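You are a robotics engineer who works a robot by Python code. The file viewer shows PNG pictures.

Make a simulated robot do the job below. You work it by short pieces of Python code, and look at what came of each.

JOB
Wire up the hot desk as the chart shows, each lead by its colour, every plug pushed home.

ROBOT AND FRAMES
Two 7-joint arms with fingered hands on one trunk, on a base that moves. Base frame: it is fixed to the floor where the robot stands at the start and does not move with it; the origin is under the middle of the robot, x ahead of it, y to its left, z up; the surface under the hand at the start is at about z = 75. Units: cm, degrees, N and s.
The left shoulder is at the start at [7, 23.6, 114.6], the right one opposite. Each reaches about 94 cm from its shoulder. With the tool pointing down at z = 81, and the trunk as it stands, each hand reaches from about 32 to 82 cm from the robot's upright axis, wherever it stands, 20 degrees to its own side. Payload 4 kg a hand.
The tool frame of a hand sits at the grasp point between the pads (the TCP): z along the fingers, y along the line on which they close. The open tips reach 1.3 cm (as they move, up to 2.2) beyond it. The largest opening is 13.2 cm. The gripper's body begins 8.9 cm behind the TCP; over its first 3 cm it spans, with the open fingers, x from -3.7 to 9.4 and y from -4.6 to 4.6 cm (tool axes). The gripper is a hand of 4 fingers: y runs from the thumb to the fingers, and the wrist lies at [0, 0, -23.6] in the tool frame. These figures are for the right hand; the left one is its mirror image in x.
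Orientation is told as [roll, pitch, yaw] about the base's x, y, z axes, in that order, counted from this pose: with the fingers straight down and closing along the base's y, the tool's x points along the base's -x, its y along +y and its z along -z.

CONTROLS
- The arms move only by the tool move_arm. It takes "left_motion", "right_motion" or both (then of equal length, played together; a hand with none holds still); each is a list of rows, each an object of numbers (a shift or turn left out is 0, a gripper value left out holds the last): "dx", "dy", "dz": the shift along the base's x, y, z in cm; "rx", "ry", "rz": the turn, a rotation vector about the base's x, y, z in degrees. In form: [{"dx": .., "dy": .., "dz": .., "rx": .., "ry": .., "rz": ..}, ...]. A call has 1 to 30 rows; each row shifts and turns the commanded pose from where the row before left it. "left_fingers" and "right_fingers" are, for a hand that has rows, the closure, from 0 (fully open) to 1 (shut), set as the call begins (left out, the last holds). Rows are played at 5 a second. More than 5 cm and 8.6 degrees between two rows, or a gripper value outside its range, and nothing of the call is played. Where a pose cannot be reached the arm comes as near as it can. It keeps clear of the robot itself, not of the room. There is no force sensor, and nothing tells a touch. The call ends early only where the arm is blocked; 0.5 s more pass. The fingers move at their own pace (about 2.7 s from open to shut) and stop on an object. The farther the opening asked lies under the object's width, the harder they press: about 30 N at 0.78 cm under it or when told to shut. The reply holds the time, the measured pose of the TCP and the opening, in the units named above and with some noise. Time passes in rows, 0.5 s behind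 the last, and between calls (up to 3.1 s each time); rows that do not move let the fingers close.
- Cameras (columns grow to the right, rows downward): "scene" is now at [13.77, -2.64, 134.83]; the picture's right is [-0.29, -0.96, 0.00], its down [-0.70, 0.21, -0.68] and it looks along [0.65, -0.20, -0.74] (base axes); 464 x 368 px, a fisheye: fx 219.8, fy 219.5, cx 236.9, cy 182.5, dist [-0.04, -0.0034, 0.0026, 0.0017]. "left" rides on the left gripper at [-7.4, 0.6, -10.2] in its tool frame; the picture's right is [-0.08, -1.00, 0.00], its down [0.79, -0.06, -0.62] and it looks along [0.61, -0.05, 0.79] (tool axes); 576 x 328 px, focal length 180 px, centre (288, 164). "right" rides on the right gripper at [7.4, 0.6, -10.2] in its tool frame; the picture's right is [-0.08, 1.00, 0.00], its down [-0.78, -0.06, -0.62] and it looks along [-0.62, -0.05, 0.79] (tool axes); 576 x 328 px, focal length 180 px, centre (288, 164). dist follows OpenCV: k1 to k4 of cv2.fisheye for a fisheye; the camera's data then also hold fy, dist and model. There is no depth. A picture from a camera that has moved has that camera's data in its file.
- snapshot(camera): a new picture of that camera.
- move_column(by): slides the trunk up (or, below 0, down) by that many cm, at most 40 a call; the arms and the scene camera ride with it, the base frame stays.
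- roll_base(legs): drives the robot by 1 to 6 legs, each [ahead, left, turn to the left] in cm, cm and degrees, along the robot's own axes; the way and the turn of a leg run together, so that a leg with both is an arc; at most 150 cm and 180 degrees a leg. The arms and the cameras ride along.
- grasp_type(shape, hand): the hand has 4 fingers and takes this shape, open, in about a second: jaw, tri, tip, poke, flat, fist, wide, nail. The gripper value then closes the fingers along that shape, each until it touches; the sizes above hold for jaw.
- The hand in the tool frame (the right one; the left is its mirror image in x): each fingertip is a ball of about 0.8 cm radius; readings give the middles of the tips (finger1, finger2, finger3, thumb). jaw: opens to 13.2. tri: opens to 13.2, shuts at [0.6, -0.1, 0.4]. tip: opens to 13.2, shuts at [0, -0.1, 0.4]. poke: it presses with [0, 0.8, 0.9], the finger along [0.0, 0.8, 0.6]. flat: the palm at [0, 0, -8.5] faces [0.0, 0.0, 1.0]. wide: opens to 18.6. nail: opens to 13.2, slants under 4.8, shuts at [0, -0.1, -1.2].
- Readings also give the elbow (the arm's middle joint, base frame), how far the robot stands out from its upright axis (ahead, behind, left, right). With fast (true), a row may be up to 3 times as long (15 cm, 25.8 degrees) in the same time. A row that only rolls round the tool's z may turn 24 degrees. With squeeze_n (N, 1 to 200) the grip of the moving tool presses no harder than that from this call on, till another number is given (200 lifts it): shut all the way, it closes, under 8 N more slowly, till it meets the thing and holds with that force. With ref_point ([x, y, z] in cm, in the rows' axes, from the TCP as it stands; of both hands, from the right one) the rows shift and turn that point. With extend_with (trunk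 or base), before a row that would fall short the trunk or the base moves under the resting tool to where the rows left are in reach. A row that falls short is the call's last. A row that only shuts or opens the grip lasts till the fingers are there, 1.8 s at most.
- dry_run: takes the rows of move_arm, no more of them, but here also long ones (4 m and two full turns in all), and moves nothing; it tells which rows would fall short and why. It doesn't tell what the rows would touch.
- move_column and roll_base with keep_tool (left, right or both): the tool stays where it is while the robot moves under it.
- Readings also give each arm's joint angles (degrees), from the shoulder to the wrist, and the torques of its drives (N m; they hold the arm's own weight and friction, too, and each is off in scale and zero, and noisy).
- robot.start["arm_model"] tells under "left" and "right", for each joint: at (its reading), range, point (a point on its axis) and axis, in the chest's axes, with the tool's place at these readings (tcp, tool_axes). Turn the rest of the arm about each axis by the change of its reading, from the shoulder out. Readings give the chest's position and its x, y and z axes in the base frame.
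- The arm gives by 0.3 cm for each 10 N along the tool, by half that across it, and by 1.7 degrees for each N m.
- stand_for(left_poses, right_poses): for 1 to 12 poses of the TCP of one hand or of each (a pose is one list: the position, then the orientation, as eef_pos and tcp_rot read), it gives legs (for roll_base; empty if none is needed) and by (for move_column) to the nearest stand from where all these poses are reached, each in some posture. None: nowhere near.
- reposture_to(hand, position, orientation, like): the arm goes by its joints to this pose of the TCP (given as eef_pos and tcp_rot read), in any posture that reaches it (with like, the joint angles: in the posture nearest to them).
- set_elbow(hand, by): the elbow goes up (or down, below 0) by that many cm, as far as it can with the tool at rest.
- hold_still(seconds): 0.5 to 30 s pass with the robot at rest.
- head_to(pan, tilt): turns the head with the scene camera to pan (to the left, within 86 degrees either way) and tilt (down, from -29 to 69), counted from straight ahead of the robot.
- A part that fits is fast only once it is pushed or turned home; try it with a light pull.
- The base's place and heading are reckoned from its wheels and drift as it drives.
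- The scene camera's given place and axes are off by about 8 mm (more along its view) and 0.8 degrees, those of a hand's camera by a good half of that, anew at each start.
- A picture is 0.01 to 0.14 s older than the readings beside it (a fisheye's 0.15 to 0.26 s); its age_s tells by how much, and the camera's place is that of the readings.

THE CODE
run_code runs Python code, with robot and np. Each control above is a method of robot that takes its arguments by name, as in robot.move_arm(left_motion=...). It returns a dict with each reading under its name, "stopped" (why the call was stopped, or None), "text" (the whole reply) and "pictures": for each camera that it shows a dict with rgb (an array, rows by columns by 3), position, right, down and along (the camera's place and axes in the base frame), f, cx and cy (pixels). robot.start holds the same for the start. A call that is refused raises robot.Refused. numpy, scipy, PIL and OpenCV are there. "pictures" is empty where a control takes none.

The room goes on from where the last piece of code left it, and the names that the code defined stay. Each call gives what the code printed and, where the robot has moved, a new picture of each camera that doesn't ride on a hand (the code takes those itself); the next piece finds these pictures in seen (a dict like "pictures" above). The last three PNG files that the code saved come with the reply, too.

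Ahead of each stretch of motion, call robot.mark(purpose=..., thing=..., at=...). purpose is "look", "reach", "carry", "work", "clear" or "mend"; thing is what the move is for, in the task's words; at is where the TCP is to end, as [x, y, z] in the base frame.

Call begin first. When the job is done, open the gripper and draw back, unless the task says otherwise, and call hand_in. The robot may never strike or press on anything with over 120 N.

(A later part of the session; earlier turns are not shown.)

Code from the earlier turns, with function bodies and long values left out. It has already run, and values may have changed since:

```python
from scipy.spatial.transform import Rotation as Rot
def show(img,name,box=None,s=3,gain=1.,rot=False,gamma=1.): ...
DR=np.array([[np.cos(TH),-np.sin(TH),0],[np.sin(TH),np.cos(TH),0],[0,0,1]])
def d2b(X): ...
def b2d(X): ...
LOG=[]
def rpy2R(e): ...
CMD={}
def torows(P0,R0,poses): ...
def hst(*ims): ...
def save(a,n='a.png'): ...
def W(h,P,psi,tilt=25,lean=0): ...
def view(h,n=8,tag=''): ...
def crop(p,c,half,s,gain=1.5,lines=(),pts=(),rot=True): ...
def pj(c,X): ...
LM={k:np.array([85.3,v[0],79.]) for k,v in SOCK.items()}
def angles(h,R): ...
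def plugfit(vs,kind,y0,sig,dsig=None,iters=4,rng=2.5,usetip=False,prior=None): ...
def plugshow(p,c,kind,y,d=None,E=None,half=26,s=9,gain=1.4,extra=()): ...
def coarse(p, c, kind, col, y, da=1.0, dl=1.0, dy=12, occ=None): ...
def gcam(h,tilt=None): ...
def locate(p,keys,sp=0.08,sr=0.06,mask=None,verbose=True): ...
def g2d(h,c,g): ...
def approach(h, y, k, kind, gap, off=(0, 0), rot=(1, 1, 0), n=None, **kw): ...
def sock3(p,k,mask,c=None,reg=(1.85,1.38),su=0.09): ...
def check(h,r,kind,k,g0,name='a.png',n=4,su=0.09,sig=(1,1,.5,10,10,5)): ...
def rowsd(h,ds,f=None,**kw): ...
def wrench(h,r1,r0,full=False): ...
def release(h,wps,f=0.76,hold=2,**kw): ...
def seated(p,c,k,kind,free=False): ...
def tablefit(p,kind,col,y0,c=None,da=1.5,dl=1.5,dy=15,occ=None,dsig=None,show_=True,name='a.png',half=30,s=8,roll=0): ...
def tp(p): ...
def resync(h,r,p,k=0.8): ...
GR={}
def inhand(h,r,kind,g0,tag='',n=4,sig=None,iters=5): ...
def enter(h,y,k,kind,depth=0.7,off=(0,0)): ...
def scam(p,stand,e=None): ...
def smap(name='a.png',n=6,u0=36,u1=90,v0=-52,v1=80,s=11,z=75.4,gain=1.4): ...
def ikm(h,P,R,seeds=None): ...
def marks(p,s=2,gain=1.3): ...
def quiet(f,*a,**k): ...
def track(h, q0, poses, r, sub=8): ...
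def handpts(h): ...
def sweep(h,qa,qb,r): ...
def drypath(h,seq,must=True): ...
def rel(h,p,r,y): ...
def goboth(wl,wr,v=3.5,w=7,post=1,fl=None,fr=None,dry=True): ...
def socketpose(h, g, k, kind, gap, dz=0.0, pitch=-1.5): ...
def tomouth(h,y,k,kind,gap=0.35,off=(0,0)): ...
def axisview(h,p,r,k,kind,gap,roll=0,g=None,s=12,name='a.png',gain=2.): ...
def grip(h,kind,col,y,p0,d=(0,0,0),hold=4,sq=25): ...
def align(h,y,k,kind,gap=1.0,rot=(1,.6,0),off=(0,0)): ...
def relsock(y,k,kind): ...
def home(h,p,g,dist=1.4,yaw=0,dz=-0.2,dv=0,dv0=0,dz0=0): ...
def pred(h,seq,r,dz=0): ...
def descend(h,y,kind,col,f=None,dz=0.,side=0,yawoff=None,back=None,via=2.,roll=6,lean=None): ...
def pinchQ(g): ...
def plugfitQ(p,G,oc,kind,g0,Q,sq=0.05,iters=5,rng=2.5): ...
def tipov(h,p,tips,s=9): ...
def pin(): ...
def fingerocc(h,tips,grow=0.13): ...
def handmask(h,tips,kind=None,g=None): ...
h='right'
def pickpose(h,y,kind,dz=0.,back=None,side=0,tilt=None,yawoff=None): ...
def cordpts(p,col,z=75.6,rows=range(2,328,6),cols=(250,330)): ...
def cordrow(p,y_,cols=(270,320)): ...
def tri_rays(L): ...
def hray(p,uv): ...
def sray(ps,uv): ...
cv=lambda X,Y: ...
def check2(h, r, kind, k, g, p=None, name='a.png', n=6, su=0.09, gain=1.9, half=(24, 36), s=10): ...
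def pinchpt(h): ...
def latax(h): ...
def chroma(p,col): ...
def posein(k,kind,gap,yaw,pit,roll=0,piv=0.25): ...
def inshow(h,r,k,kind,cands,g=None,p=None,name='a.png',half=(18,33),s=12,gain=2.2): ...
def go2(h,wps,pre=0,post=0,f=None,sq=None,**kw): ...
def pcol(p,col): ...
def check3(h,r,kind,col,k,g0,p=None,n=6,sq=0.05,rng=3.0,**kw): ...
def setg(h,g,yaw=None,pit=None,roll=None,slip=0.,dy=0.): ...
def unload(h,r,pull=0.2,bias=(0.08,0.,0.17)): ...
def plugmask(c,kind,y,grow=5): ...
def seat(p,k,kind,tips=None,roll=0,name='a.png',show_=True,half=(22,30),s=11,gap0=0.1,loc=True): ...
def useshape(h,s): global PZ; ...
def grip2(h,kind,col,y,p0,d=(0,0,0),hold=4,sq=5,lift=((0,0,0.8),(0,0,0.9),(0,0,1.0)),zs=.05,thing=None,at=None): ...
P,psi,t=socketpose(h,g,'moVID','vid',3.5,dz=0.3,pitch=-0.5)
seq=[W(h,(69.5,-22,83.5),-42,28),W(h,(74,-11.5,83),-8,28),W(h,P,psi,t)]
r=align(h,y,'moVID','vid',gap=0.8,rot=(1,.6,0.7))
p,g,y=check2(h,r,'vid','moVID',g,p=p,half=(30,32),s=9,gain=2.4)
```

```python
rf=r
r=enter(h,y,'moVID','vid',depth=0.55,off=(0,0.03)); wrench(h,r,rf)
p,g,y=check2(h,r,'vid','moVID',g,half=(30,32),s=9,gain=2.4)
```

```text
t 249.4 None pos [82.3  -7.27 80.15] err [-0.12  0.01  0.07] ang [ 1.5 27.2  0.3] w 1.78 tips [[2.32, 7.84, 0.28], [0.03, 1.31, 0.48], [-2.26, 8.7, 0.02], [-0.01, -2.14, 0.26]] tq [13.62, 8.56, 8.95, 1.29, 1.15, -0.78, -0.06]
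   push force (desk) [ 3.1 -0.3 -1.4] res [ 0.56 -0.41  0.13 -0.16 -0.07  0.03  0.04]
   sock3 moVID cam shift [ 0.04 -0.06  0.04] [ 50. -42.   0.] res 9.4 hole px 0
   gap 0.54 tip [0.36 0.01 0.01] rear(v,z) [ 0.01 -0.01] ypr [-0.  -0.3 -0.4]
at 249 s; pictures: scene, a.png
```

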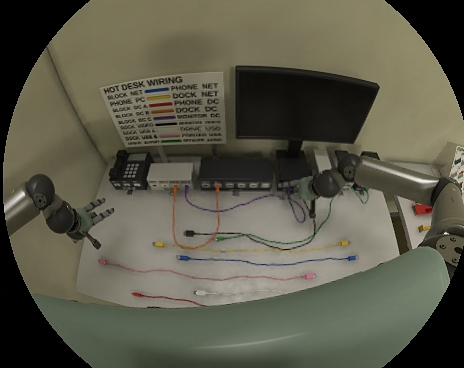

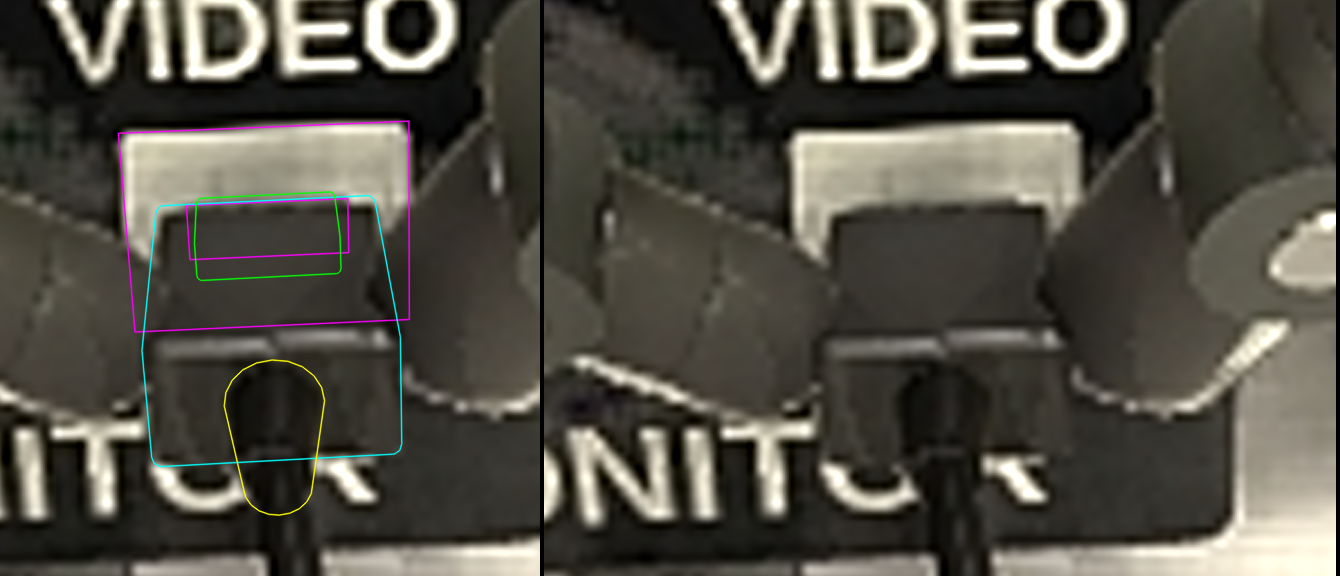

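```python
def home(h,p,g,dist=1.4,yaw=0,dz=-0.2,dv=0,dv0=0,dz0=0,sq=None,pre=0):
    ref=pinchpt(h); P0,R0=CMD[h]; c=d2b(ref); poses=[(P0+DR@np.array([0,dv0,dz0]),R0)]*pre
    for a,b in [(.15,0),(.35,.15),(.55,.45),(.78,.8),(1,1),(1,1)]:
        q=Rot.from_euler('z',yaw*b,degrees=True).as_matrix(); poses.append((c+q@(P0-c)+DR@np.array([dist*a,dv0+dv*a,dz0+dz*a]),q@R0))
    kw={h+'_motion':torows(P0,R0,poses)}
    if sq: kw.update({'squeeze_n':sq,h+'_fingers':1.0})
    r=robot.move_arm(**kw); CMD[h]=poses[-1]; LOG.append(r)
    print('t',r['clock'],r['stopped'],'pos',b2d(r[h+'_eef_pos']).round(2),'err',((np.array(r[h+'_eef_pos'])-CMD[h][0])@DR).round(2),'ang',angles(h,DR.T@rpy2R(r[h+'_tcp_rot'])).round(1),'w',r[h+'_grip_width'],'tips',r[h+'_fingertips'])
    return r,setg(h,g,yaw=g[3]-yaw)
r,g3=home(h,p,g,dist=1.35,yaw=2,dz=-0.12,dv=0.05,sq=24,pre=1); wrench(h,r,rf)
p,c=inshow(h,r,'moVID','vid',[(0.45,0,0,0),(0.15,0,0,0)],g3,half=(21,28),s=10,gain=2.6)
```

```text
t 250.9 None pos [83.15 -7.45 80.  ] err [-0.62 -0.21  0.04] ang [ 3.5 26.5  0.2] w 1.82 tips [[2.32, 7.63, 0.41], [0.01, 1.23, 0.42], [-2.33, 8.93, -0.07], [-0.03, -2.05, 0.28]]
   push force (desk) [15.5  1.4 -4. ] res [ 0.67 -0.28  0.5  -0.31 -0.09  0.09 -0.05]
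   sock3 moVID cam shift [-0.01  0.06 -0.  ] [ 16. -11.   0.] res 7.9 hole px 0
   tips rel. socket [[-4.43, 7.74, -0.55], [-1.99, 1.46, 0.44], [-0.56, 9.25, 1.96], [-1.83, -1.81, 0.57]]
at 251 s; pictures: scene, a.png
```

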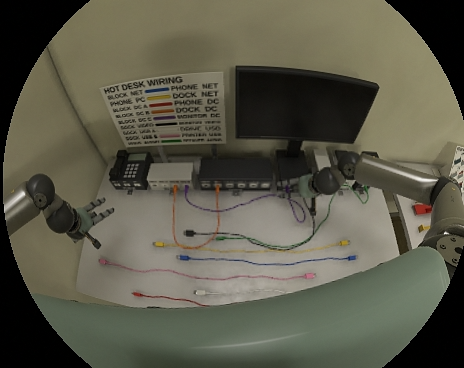

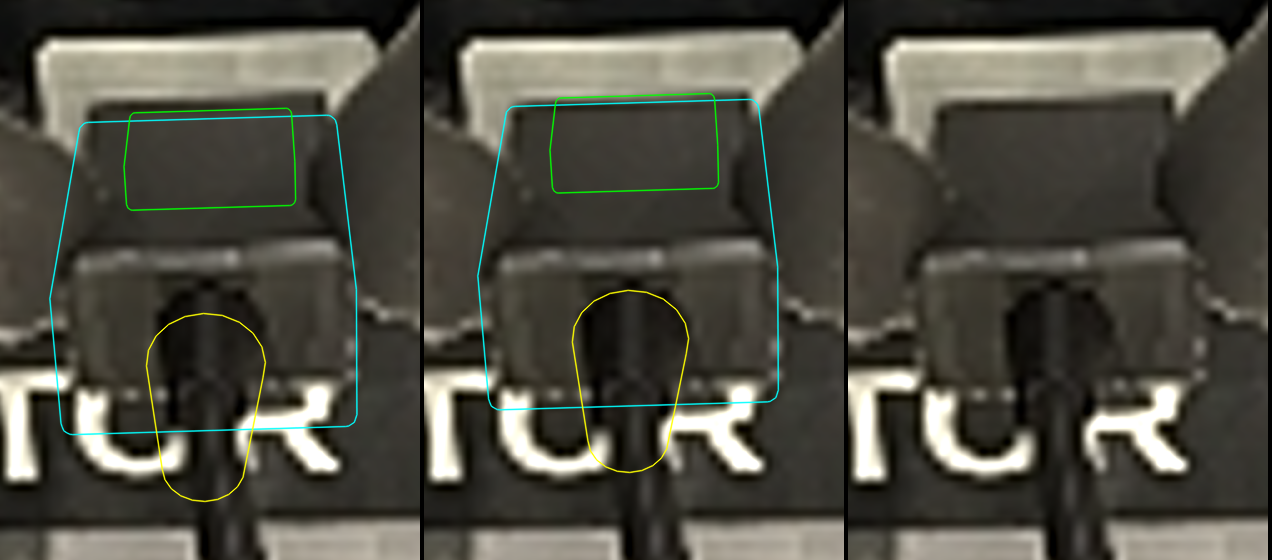

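```python
r=unload(h,r,pull=0.2); wrench(h,r,rf)
robot.mark(purpose='clear',thing='black lead',at=list(d2b((80.5,-7,84))))
Pc=b2d(CMD[h][0])
r=go2(h,[W(h,Pc+[-0.8,0,1.7],3.5,27),W(h,Pc+[-2.4,0.4,3.8],5,27)],pre=2,f=0.76,v=1.6,post=0)
p=view(h,8); y,im=seat(p,'moVID','vid',r[h+'_fingertips'],half=(24,28),s=10,show_=False)
p,c=inshow(h,r,'moVID','vid',[(0.1,0,0,0)],None,p=p,half=(24,28),s=10,gain=2.4)
ps=smap('b.png',n=4)
```

```text
t 251.6 None pos [83.08 -7.5  79.98] err [ 0.21 -0.05  0.15] ang [ 3.3 27.   0.3] w 1.82 tips [[2.32, 7.63, 0.41], [0.01, 1.23, 0.42], [-2.33, 8.93, -0.07], [-0.03, -2.05, 0.28]] tq [12.05, 10.34, 7.57, 1.17, 0.65, -0.88, -0.15]
   push force (desk) [ 1.1 -2.1 -1.4] res [ 0.08  0.29 -0.27  0.02  0.03  0.02 -0.05]
t 254.3 None rows 7 pos [80.54 -7.13 83.81] err [ 0.08 -0.08  0.18] ang [ 4.9 27.  -0.2] w 3.14 q [53.0, 67.0, -80.0, 121.0, -54.0, -44.0, 41.0] tips [[2.32, 10.16, -1.19], [0.02, 2.39, 0.45], [-2.32, 10.29, -1.31], [0.02, -2.63, 0.41]]
   sock3 moVID cam shift [-0.04  0.04  0.08] [105. -87.   0.] res 9.7 hole px 0
  seated moVID gap 0.12 [-0. -0.] [ 0.4 -0.  -0.6] (64, 0.217)
   sock3 moVID cam shift [0.02 0.04 0.03] [ 57. -37. -40.] res 21.3 hole px 71
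   tips rel. socket [[-8.25, 10.37, 4.56], [-4.82, 2.86, 4.17], [-4.19, 10.85, 6.77], [-4.41, -2.14, 4.23]]
at 254 s; pictures: scene, a.png, b.png
```

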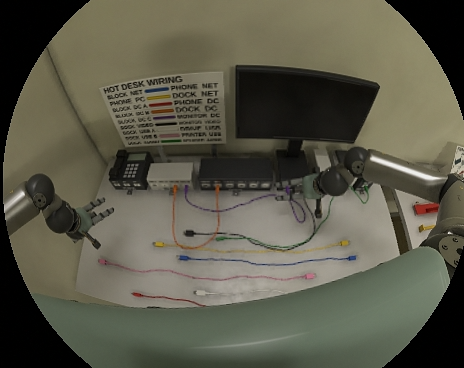

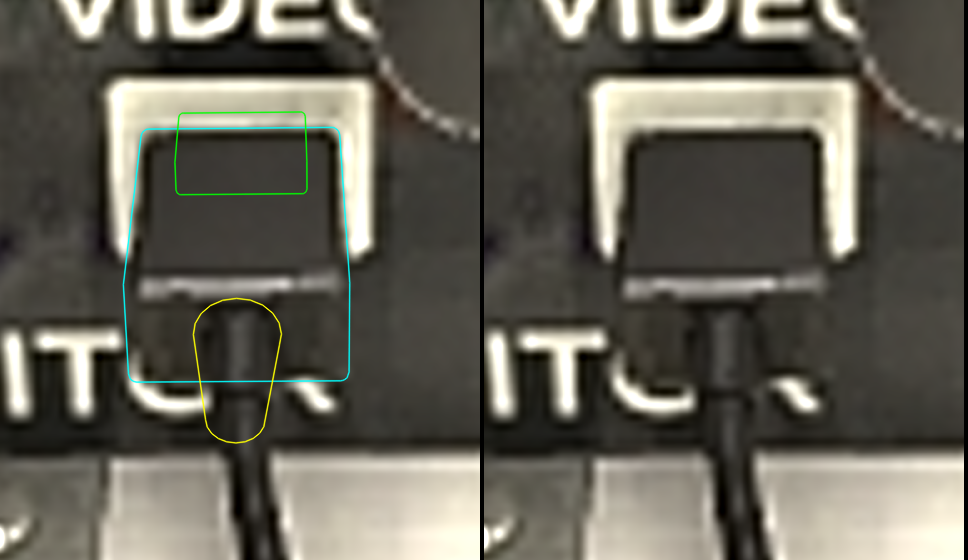

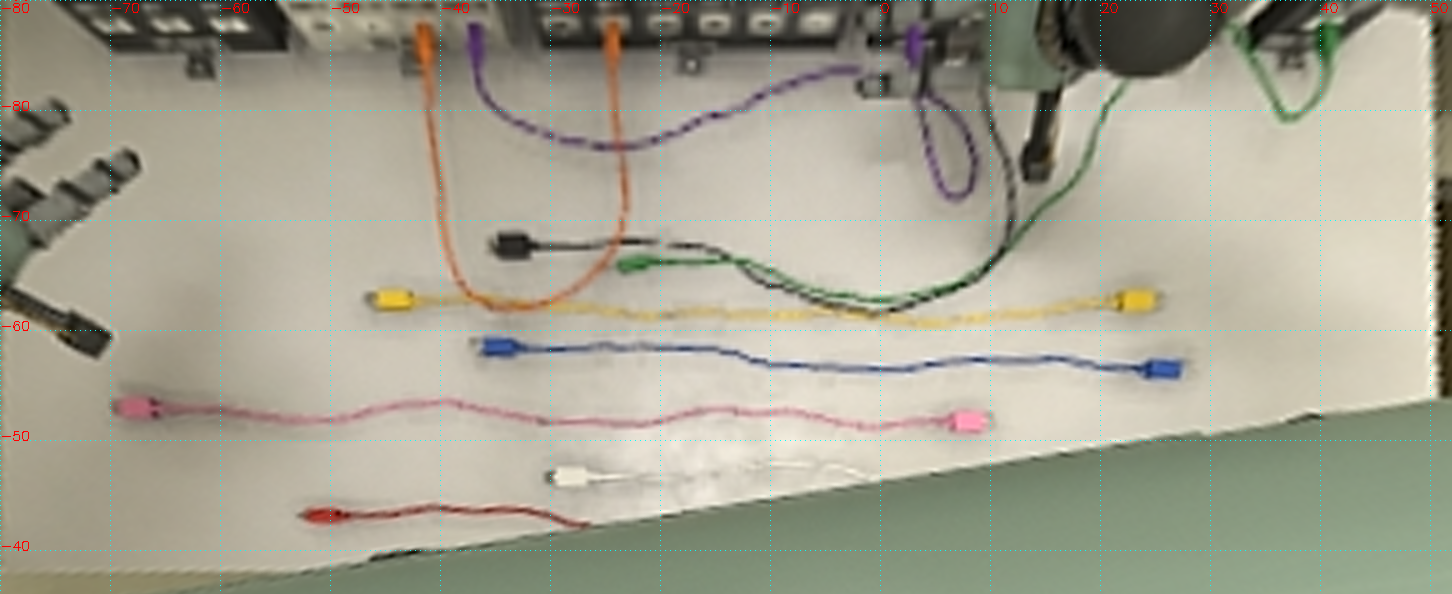

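```python
TILT=3.
seq=[W(h,(73,6,85),45,16),W(h,(65.6,21.2,79.8),96,TILT)]
drypath(h,seq+[W(h,(65.6,21.5,74.3),98,TILT)]); pred(h,seq+[W(h,(65.6,21.5,74.3),98,TILT),W(h,(72,12,80),45,3),W(h,(79,6.2,78.2),5,3),W(h,(83.2,6.2,78.2),9,3)],r)
robot.mark(purpose='reach',thing='green lead',at=list(d2b((65.4,21.8,74.5))))
r=robot.grasp_type(shape='nail',hand='right'); LOG.append(r); useshape(h,'nail')
r=go2(h,seq,f=0.85,v=3,w=7,post=1)
p=view(h,8); tp(p); oc_=fingerocc(h,r[h+'_fingertips'])
y=tablefit(p,'au','green',[65.9,23.8,0,93,0,0],da=1.5,dl=1.5,dy=15,occ=oc_,roll=15)
```

```text
every row is in reach
   [73.  6. 85.] [ 61.  51. -82. 123. -71. -32.  27.] err 0.0 margin 13.0 elbow [ 63. -28. 117.]
   [66. 21. 80.] [ 64.  15. -93. 102. -82. -26.  -3.] err 0.0 margin 2.0 elbow [ 70.  -8. 114.]
   [66. 22. 74.] [ 60.  14. -96.  94. -75. -29. -13.] err 0.0 margin 9.0 elbow [ 68.  -8. 111.]
   [72. 12. 80.] [ 61.  30. -85. 104. -83. -28.  34.] err 0.0 margin 1.0 elbow [ 68. -17. 114.]
   [79.  6. 78.] [ 59.  35. -81.  93. -80. -28.  57.] err 0.0 margin 4.0 elbow [ 67. -20. 114.]
   [83.  6. 78.] [ 62.  32. -81.  83. -78. -25.  46.] err 0.0 margin 6.0 elbow [ 68. -18. 115.]
t 258.8 None rows 16 pos [65.45 21.2  79.93] err [-0.15 -0.    0.13] ang [96.   2.9 -0. ] w 2.03 q [74.0, 14.0, -105.0, 104.0, -72.0, -20.0, 2.0] tips [[2.27, 10.29, -1.26], [0.02, 1.77, -1.1], [-2.25, 10.11, -1.09], [0.02, -1.98, -1.32]]
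   tool [65.49 21.2  79.86] [96.1  2.9  0. ] cmd [65.6 21.2 79.8]
   on table [65.54 23.55 75.52 98.19  0.    2.61] (80, 0.141)
at 259 s; pictures: scene, a.png
```

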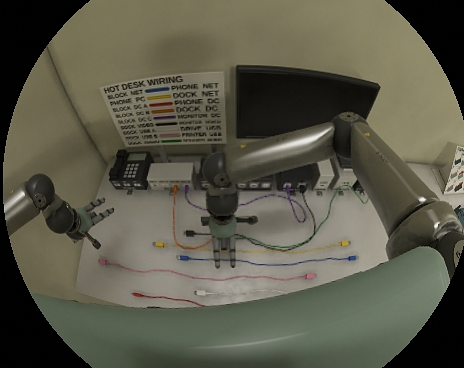

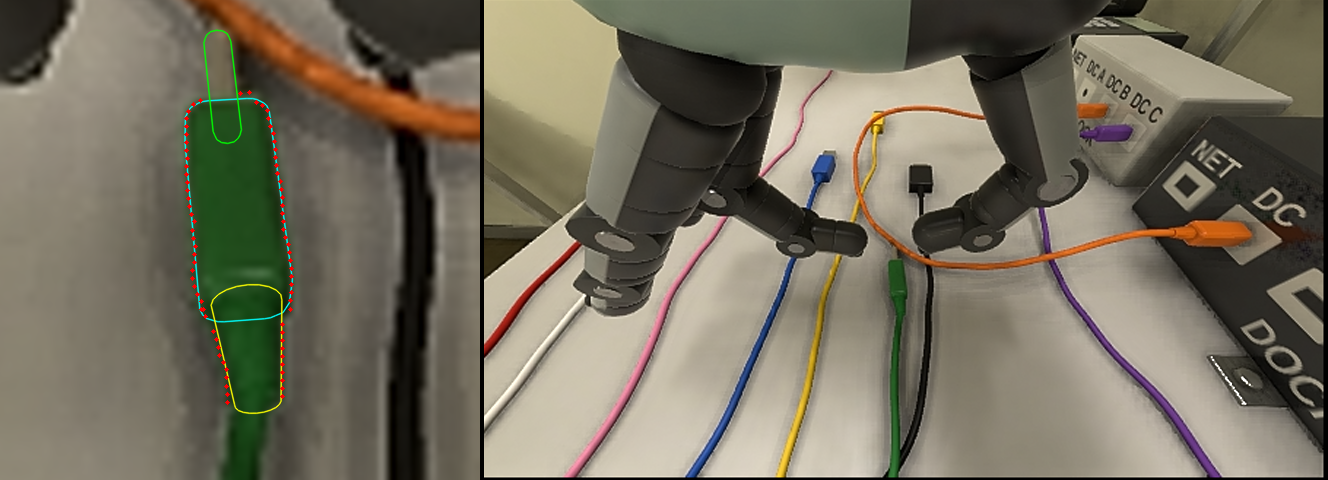

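```python
f_=np.array([np.cos(np.radians(y[3])),np.sin(np.radians(y[3])),0]); l_=np.array([-f_[1],f_[0],0]); Pp=y[:3]-2.0*f_
P1=Pp+0.35*l_; P2=Pp+1.55*l_
seq=[W(h,(P1[0],P1[1],76.6),95,TILT),W(h,(P1[0],P1[1],75.05),94,TILT),W(h,((P1[0]+P2[0])/2,(P1[1]+P2[1])/2,74.75),93,TILT),W(h,(P2[0],P2[1],74.27),92,TILT)]
drypath(h,seq); rf=r
P0,R0=CMD[h]; poses=[((P0+seq[0][0])/2,seq[0][1]),seq[0],((seq[0][0]*.3+seq[1][0]*.7),seq[1][1]),seq[1],seq[2],seq[3],seq[3]]
r=robot.move_arm(right_motion=torows(P0,R0,poses)); CMD[h]=poses[-1]; LOG.append(r); print(r['clock'],b2d(r[h+'_eef_pos']).round(2),r[h+'_fingertips'],r[h+'_grip_width']); wrench(h,r,rf)
p=view(h,6); tp(p); oc_=fingerocc(h,r[h+'_fingertips'])
y0=y.copy(); y0[:3]+=0.7*l_; y0[3]-=6
y2=tablefit(p,'au','green',y0,da=.6,dl=.8,dy=15,occ=oc_,roll=20); rel(h,p,r,y2)
save(crop(p,pj(gcam(h),[0,0,.5]),(70,45),8,1.8),'b.png')
```

```text
every row is in reach
260.7 [64.42 21.33 74.64] [[2.27, 10.29, -1.26], [-0.08, 1.69, -1.11], [-2.25, 10.11, -1.09], [0.03, -1.88, -1.25]] 2.03
   push force (desk) [-2.   0.1 -4.5] res [ 0.22 -0.87 -0.39 -0.06 -0.03 -0.02 -0.08]
   tool [64.39 21.35 74.56] [92.1  3.2 -0.2] cmd [64.29 21.35 74.27]
   on table [65.03 23.58 75.52 84.    0.    3.1 ] (76, 0.112) 
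   tips rel. plug [[-6.06, 10.26, 0.13], [-2.51, 2.08, 0.14], [-1.55, 10.72, 0.21], [-2.12, -1.47, 0.29]]
at 261 s; pictures: scene, a.png, b.png
```

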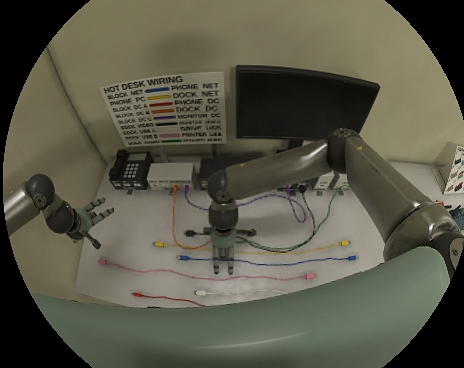

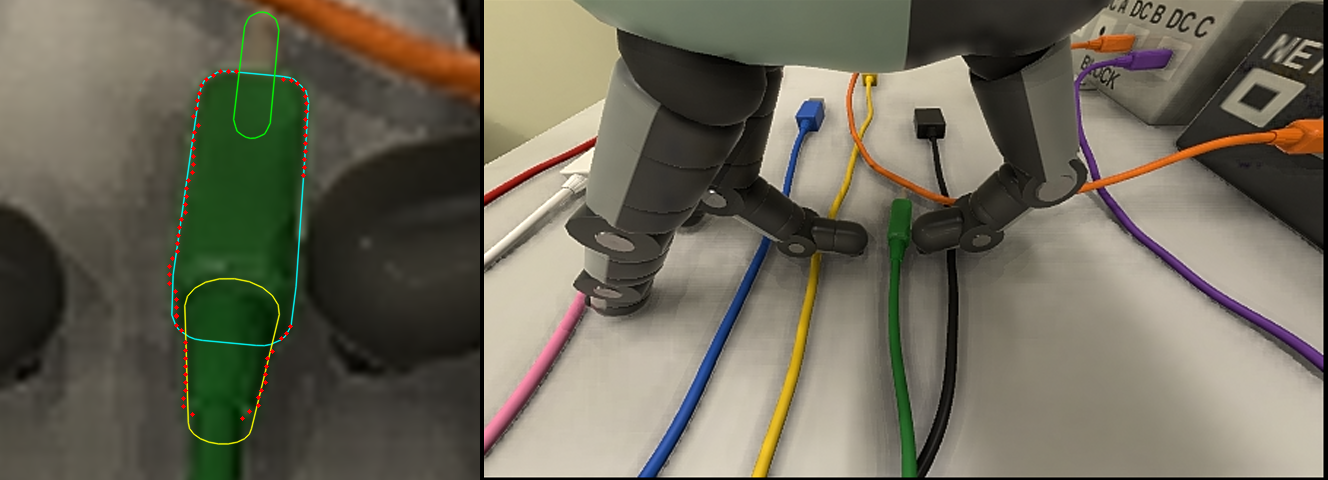

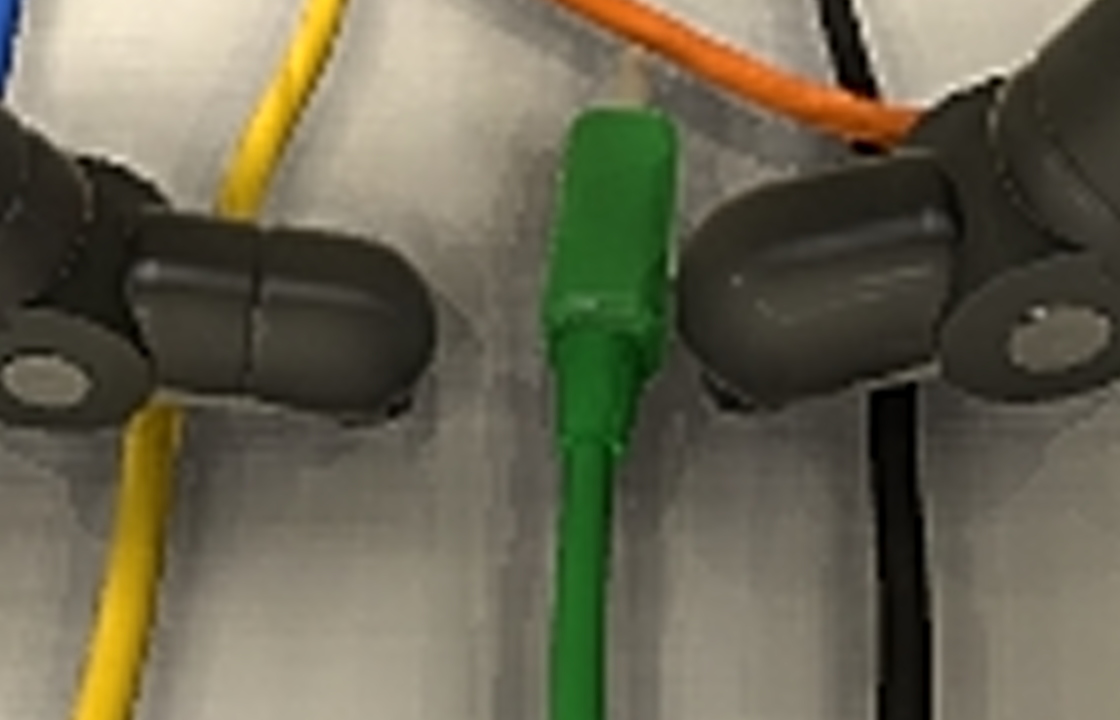

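```python
r=rowsd(h,[(0,0.28,0)]+[(0,0,0)]*4,f=1.0,squeeze_n=5)
robot.mark(purpose='carry',thing='green lead',at=list(d2b((83,6.3,78.2))))
r=rowsd(h,[(0,-0.4,0.6),(0,-0.4,0.8),(0,-0.3,0.9)])
p2=view(h,6); tp(p2); G=gcam(h); oc_=fingerocc(h,r[h+'_fingertips'])
g=np.array([2.0,-0.4,0.9,-6,0,0.]); g=coarse(p2,G,'au','green',g,.3,.3,4,oc_)
g,d,E,q=plugfit([(p2,G,oc_)],'au',g,[1,1,.05,10,3,10],None,iters=6); GR[h]=pinchQ(g); print(g.round(2),q,GR[h].round(2))
save(hst(plugshow(p2,G,'au',g,None,E[0],half=(26,36),s=9,gain=1.8),crop(p2,pj(G,[0,0,.9]),(40,36),9,1.8)))
```

```text
t 262.2 None pos [64.35 21.53 74.73] err [ 0.06 -0.1   0.46] ang [92.4  3.3  0.5] w 0.82 tips [[2.32, 10.03, -0.99], [0.04, 1.04, -1.11], [-2.25, 9.63, -0.73], [-0.01, -1.49, -1.33]] tq [15.94, 1.8, 6.97, -0.22, 0.15, -0.91, -0.15]
t 263.3 None pos [64.33 20.65 76.94] err [0.04 0.11 0.37] ang [92.2  3.5 -0. ] w 0.73 tips [[2.28, 8.36, 0.05], [0.04, 1.04, -1.11], [-2.24, 9.2, -0.26], [-0.01, -1.49, -1.33]] tq [16.98, 0.36, 8.12, 1.68, -0.02, -0.26, -0.08]
   tool [64.12 20.6  76.79] [92.2  3.3  0. ] cmd [64.29 20.53 76.57]
[ 2.25 -0.32  0.9  -4.95  0.7  -3.08] (55, 0.082) [-2.32 -0.01  0.17]
at 263 s; pictures: scene, a.png
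```

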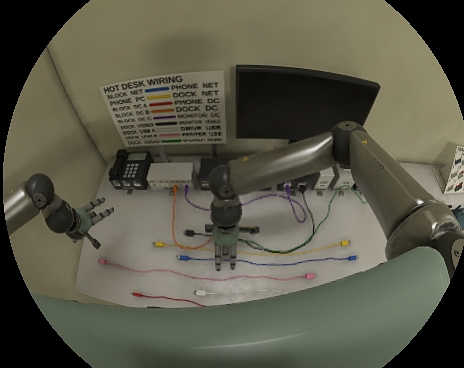

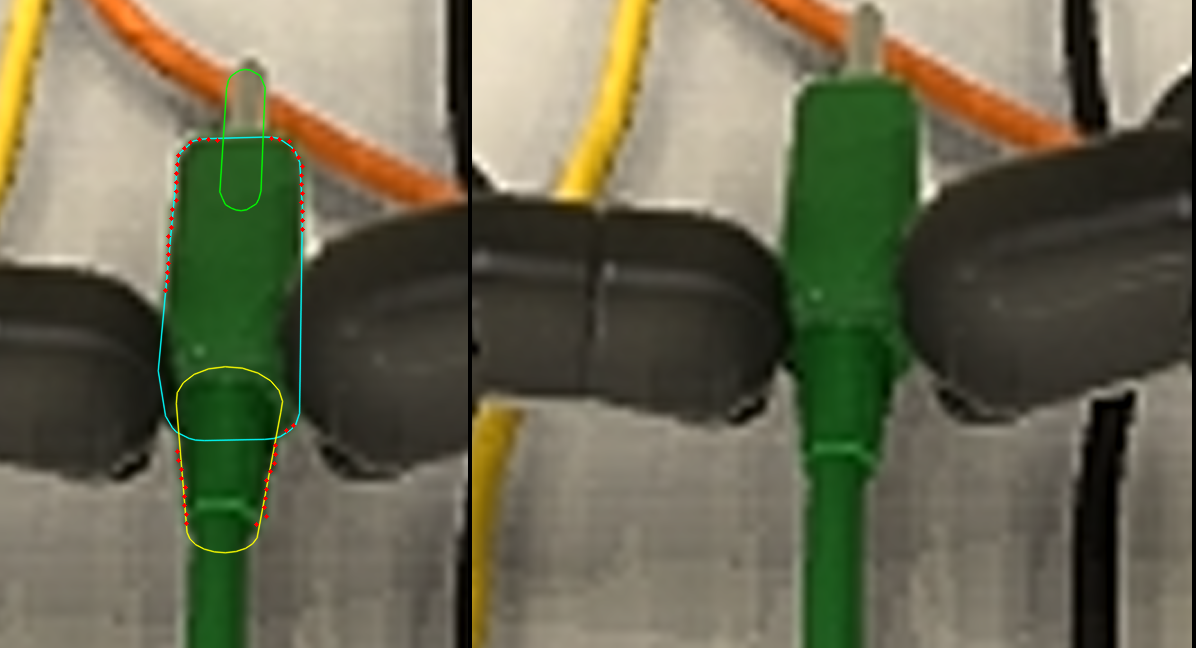

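```python
g=setg(h,g,pit=-0.6)
P,psi,t=socketpose(h,g,'dkAU','au',2.5,dz=0.0,pitch=-0.5); print(P,psi,t)
seq=[W(h,(68,15,80.5),60,6),W(h,(74.5,8.3,80),18,5),W(h,P,psi,t)]
drypath(h,seq)
r=go2(h,seq,v=2.6,w=7,post=1)
p,g,y=check3(h,r,'au','green','dkAU',g)
```

```text
[79.12497118  6.33083674 78.2328871 ] 4.952277749301295 2.5
every row is in reach
t 266.6 None rows 16 pos [79.15  6.27 78.25] err [ 0.02 -0.06  0.02] ang [ 5.   2.5 -0.1] w 0.73 q [73.0, 34.0, -101.0, 95.0, -69.0, -18.0, 63.0] tips [[2.25, 8.32, 0.13], [0.04, 1.04, -1.11], [-2.24, 9.2, -0.26], [-0.01, -1.49, -1.33]]
   in hand [ 2.24 -0.33  0.99 -5.12 -1.52 -3.03] slip [-0.01 -0.  ] bias 0.14 57 0.05
   sock3 dkAU cam shift [ 0.08 -0.07  0.02] [118. -91. -98.] res 8.8 hole px 23
   gap 3.92 tip [-2.52 -0.05  0.09] rear(v,z) [-0.03  0.01] ypr [-0.3 -1.1 -3. ]
at 267 s; pictures: scene, a.png
```

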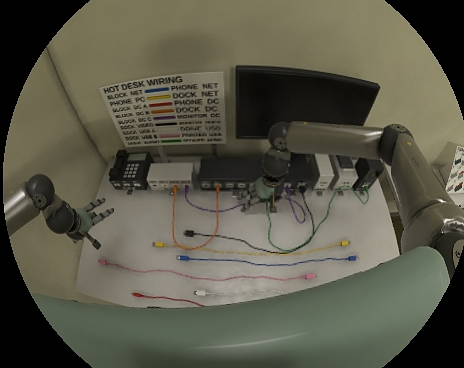

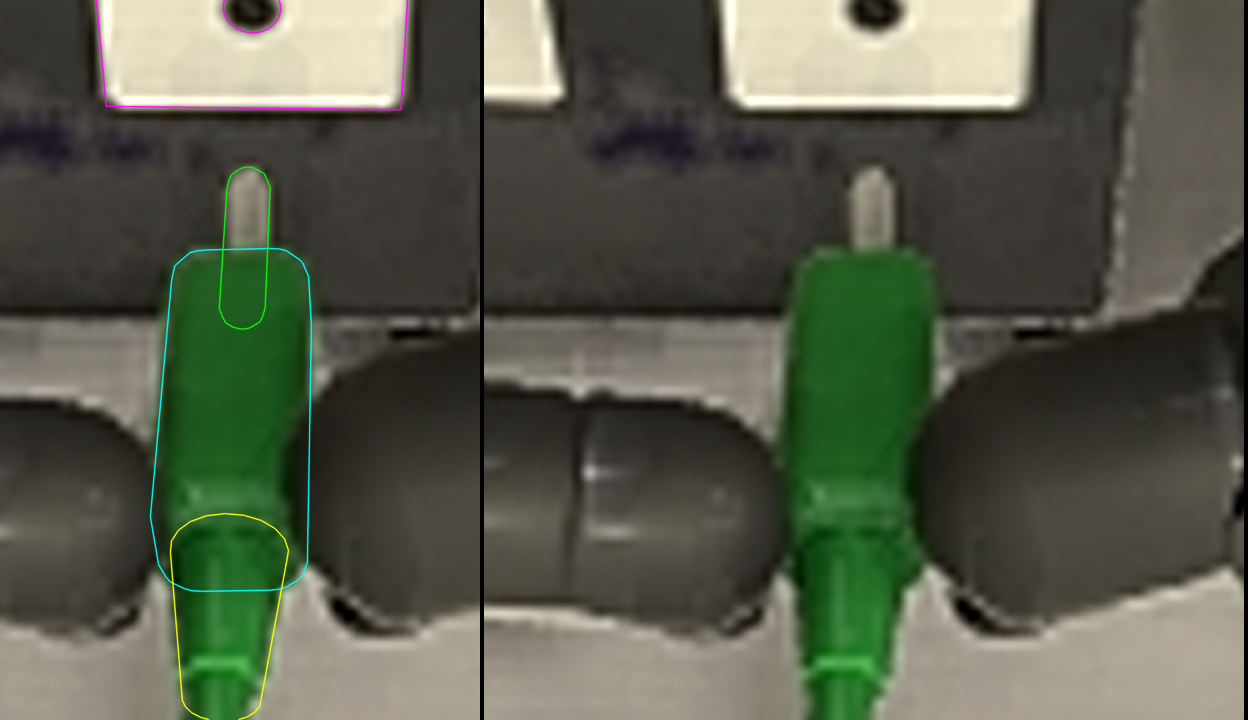

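```python
robot.mark(purpose='work',thing='green lead',at=list(d2b((83,6.3,78.2))))
b=approach(h,y,'dkAU','au',0.6,off=(0,0.0),rot=(0.5,0.7,0)); r=go2(h,[b],n=3,post=1)
p,g,y=check2(h,r,'au','dkAU',g)
```

```text
t 267.5 None rows 4 pos [81.03  6.25 78.37] err [ 0.   -0.12  0.17] ang [5.1 2.1 0.1] w 0.73 q [74.0, 33.0, -100.0, 91.0, -70.0, -16.0, 60.0] tips [[2.25, 8.32, 0.13], [0.04, 1.04, -1.11], [-2.24, 9.2, -0.26], [-0.01, -1.49, -1.33]]
   sock3 dkAU cam shift [ 0.04  0.05 -0.04] [ 98. -74. -75.] res 8.5 hole px 12
   gap 2.05 tip [-0.65 -0.07  0.13] rear(v,z) [-0.05  0.1 ] ypr [-0.2 -0.6 -3.1]
at 268 s; pictures: scene, a.png
```

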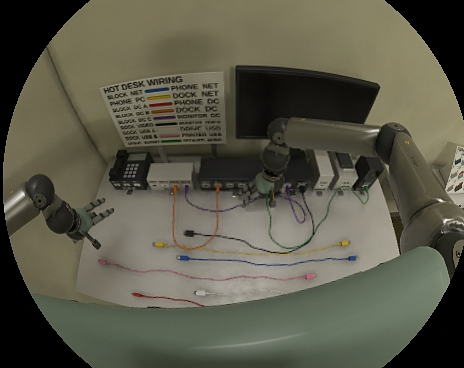

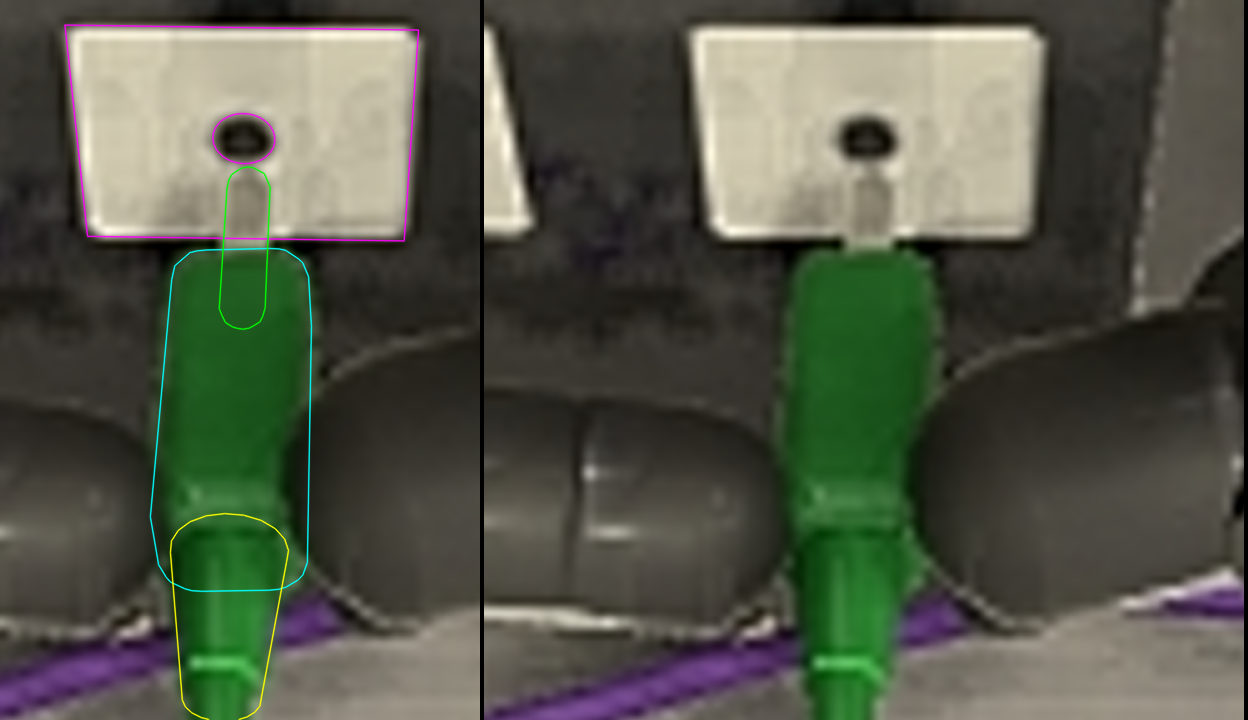

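```python
rf=r
r=rowsd(h,[(0.3,0.08,-0.1),(0.3,0,0),(0.25,0,0),(0.25,0,0),(0,0,0)]); wrench(h,r,rf)
p,g,y=check2(h,r,'au','dkAU',g,name='b.png',n=3)
if y[0]>LM['dkAU'][0]-1.2:
    r=rowsd(h,[(0.05,0,0),(0.05,0,0),(0,0,0)],f=1.0,squeeze_n=22); wrench(h,r,rf)
    p,c=inshow(h,r,'dkAU','au',[(1.0,0,0,-3)],g,half=(17,36),s=11)
```

```text
t 268.7 None pos [82.05  6.31 78.18] err [-0.08 -0.14  0.08] ang [5.1 2.1 0. ] w 0.73 tips [[2.25, 8.32, 0.13], [0.04, 1.04, -1.11], [-2.24, 9.2, -0.26], [-0.01, -1.49, -1.33]] tq [19.9, 2.67, 8.79, -0.77, 0.58, -0.7, -0.14]
   push force (desk) [ 2.7  0.1 -1.2] res [-0.01 -0.01 -0.11  0.18 -0.   -0.04  0.  ]
   sock3 dkAU cam shift [0.06 0.01 0.06] [ 7.9000e+01 -5.9000e+01  8.1951e+04] res 7.8 hole px 0
   gap 0.97 tip [ 0.43  0.01 -0.  ] rear(v,z) [ 0.01 -0.04] ypr [-0.1 -0.6 -3.1]
t 269.9 None pos [82.11  6.38 78.39] err [-0.12 -0.07  0.29] ang [ 5.4  1.5 -0.2] w 0.54 tips [[2.26, 7.92, 0.31], [0.04, 1.04, -1.11], [-2.24, 8.84, 0.05], [0.03, -1.33, -1.25]] tq [20.66, 2.34, 9.32, -0.18, 0.92, -0.41, -0.21]
   push force (desk) [2.2 1.4 0.4] res [ 0.19  0.51 -0.37  0.18  0.04  0.01 -0.07]
   sock3 dkAU cam shift [ 0.02  0.05 -0.02] [ 74. -54. 695.] res 7.5 hole px 0
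   tips rel. socket [[-6.05, 7.85, -1.28], [-3.25, 1.2, 0.21], [-1.66, 9.18, -0.89], [-3.03, -1.16, 0.36]]
at 270 s; pictures: scene, b.png, a.png
```

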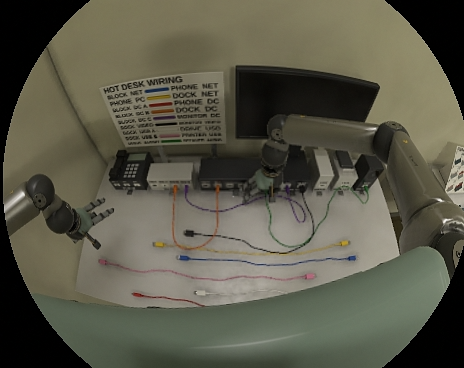

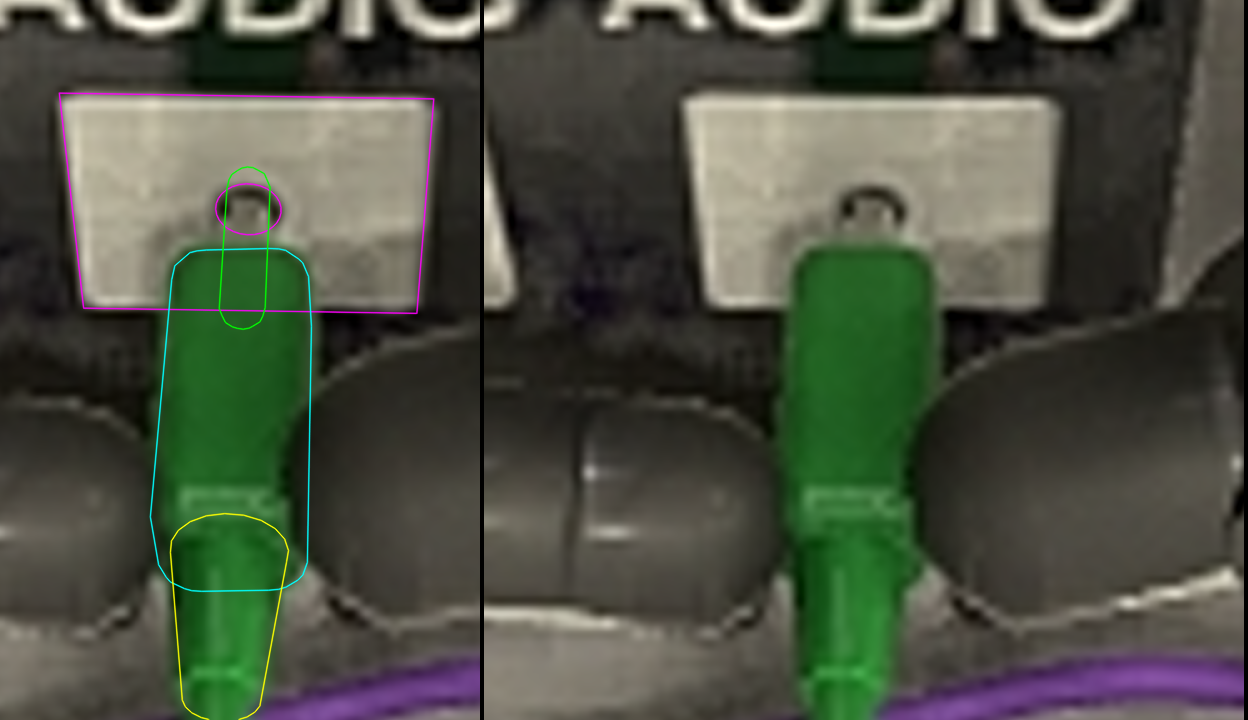

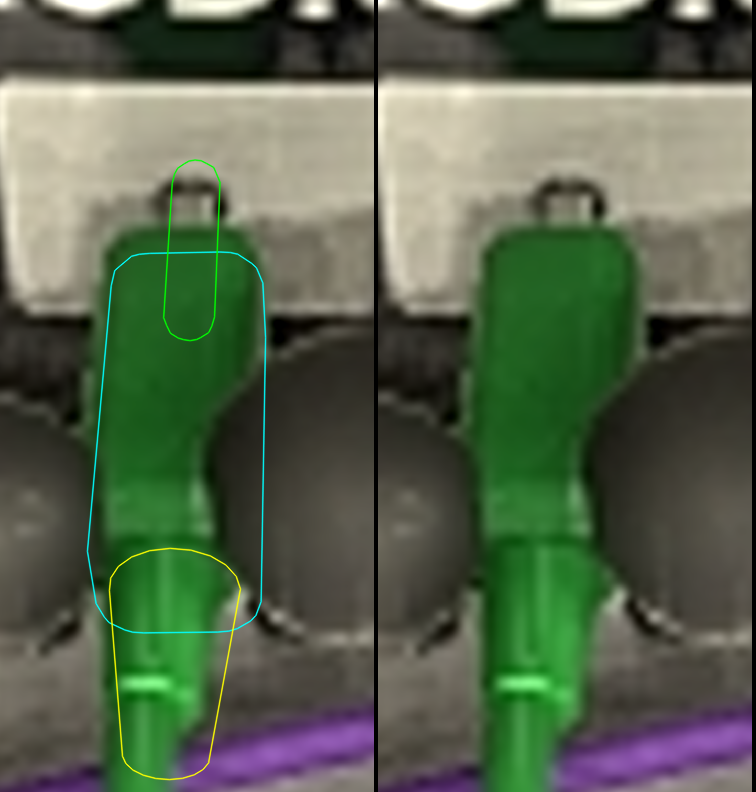

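```python
r,g3=home(h,p,g,dist=1.65,yaw=2.0,dz=-0.03,dz0=-0.05); wrench(h,r,rf)
p,c=inshow(h,r,'dkAU','au',[(0.4,0,0,-3),(0.15,0,0,-3)],g3,half=(17,32),s=11)
```

```text
t 271.2 None pos [82.98  6.3  78.18] err [-0.89 -0.16  0.16] ang [ 7.3  1.5 -0.2] w 0.55 tips [[2.29, 7.74, 0.39], [0.04, 1.04, -1.11], [-2.3, 7.8, 0.35], [0.03, -1.33, -1.25]]
   push force (desk) [21.   2.8 -4.4] res [ 0.07  0.58 -0.26  0.31  0.03 -0.01 -0.08]
   sock3 dkAU cam shift [-0.04  0.07 -0.07] [ 54. -40.  -0.] res 7.8 hole px 0
   tips rel. socket [[-5.47, 7.5, -1.55], [-2.43, 1.14, 0.03], [-0.92, 8.14, -1.39], [-2.13, -1.21, 0.18]]
at 271 s; pictures: scene, a.png
```

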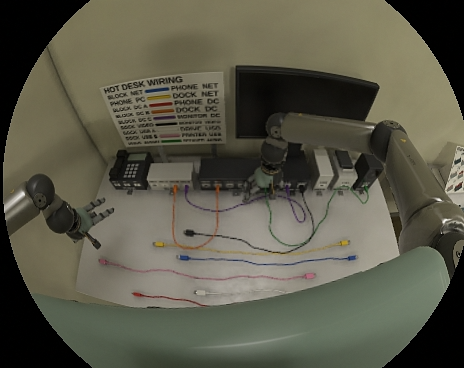

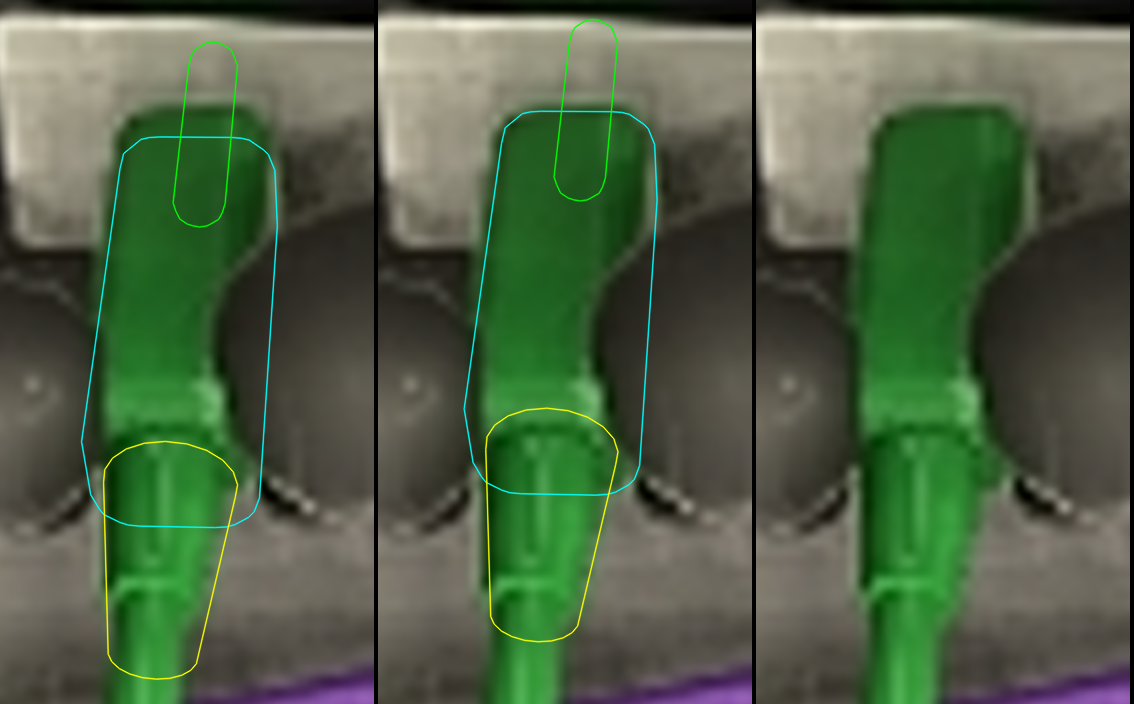

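```python
r=unload(h,r,pull=0.25); wrench(h,r,rf)
robot.mark(purpose='clear',thing='green lead',at=list(d2b((79.5,7.5,83.5))))
Pc=b2d(CMD[h][0])
r=go2(h,[W(h,Pc+[-0.8,0,1.8],7,4),W(h,Pc+[-3,1.2,5.2],12,14)],pre=2,f=0.8,v=1.8,post=0)
p=view(h,8); y,im=seat(p,'dkAU','au',r[h+'_fingertips'],half=(22,30),s=10)
ps=smap('b.png',n=4)
```

```text
t 271.9 None pos [82.84  6.21 78.23] err [ 0.19 -0.08  0.22] ang [ 7.1  2.  -0.1] w 0.52 tips [[2.29, 7.74, 0.39], [0.04, 1.04, -1.11], [-2.3, 7.8, 0.35], [0.03, -1.33, -1.25]] tq [19.84, 2.78, 9.06, 0.21, 0.48, -0.47, -0.14]
   push force (desk) [1.4 0.3 0.5] res [-0.18  0.42 -0.07  0.61  0.02 -0.1  -0.  ]
t 274.8 None rows 7 pos [79.66  7.3  83.36] err [ 0.   -0.2   0.15] ang [12.2 14.1 -0.3] w 2.75 q [78.0, 38.0, -102.0, 109.0, -69.0, -28.0, 64.0] tips [[2.36, 10.15, -1.16], [-0.07, 2.18, -1.1], [-2.28, 10.2, -1.16], [0.05, -2.22, -1.27]]
   sock3 dkAU cam shift [-0.04  0.13  0.17] [117. -97.  -0.] res 13.5 hole px 0
  seated dkAU gap 0.2 [0. 0.] [  0.1  -0.3 -16.4] (51, 0.183)
at 275 s; pictures: scene, a.png, b.png
```

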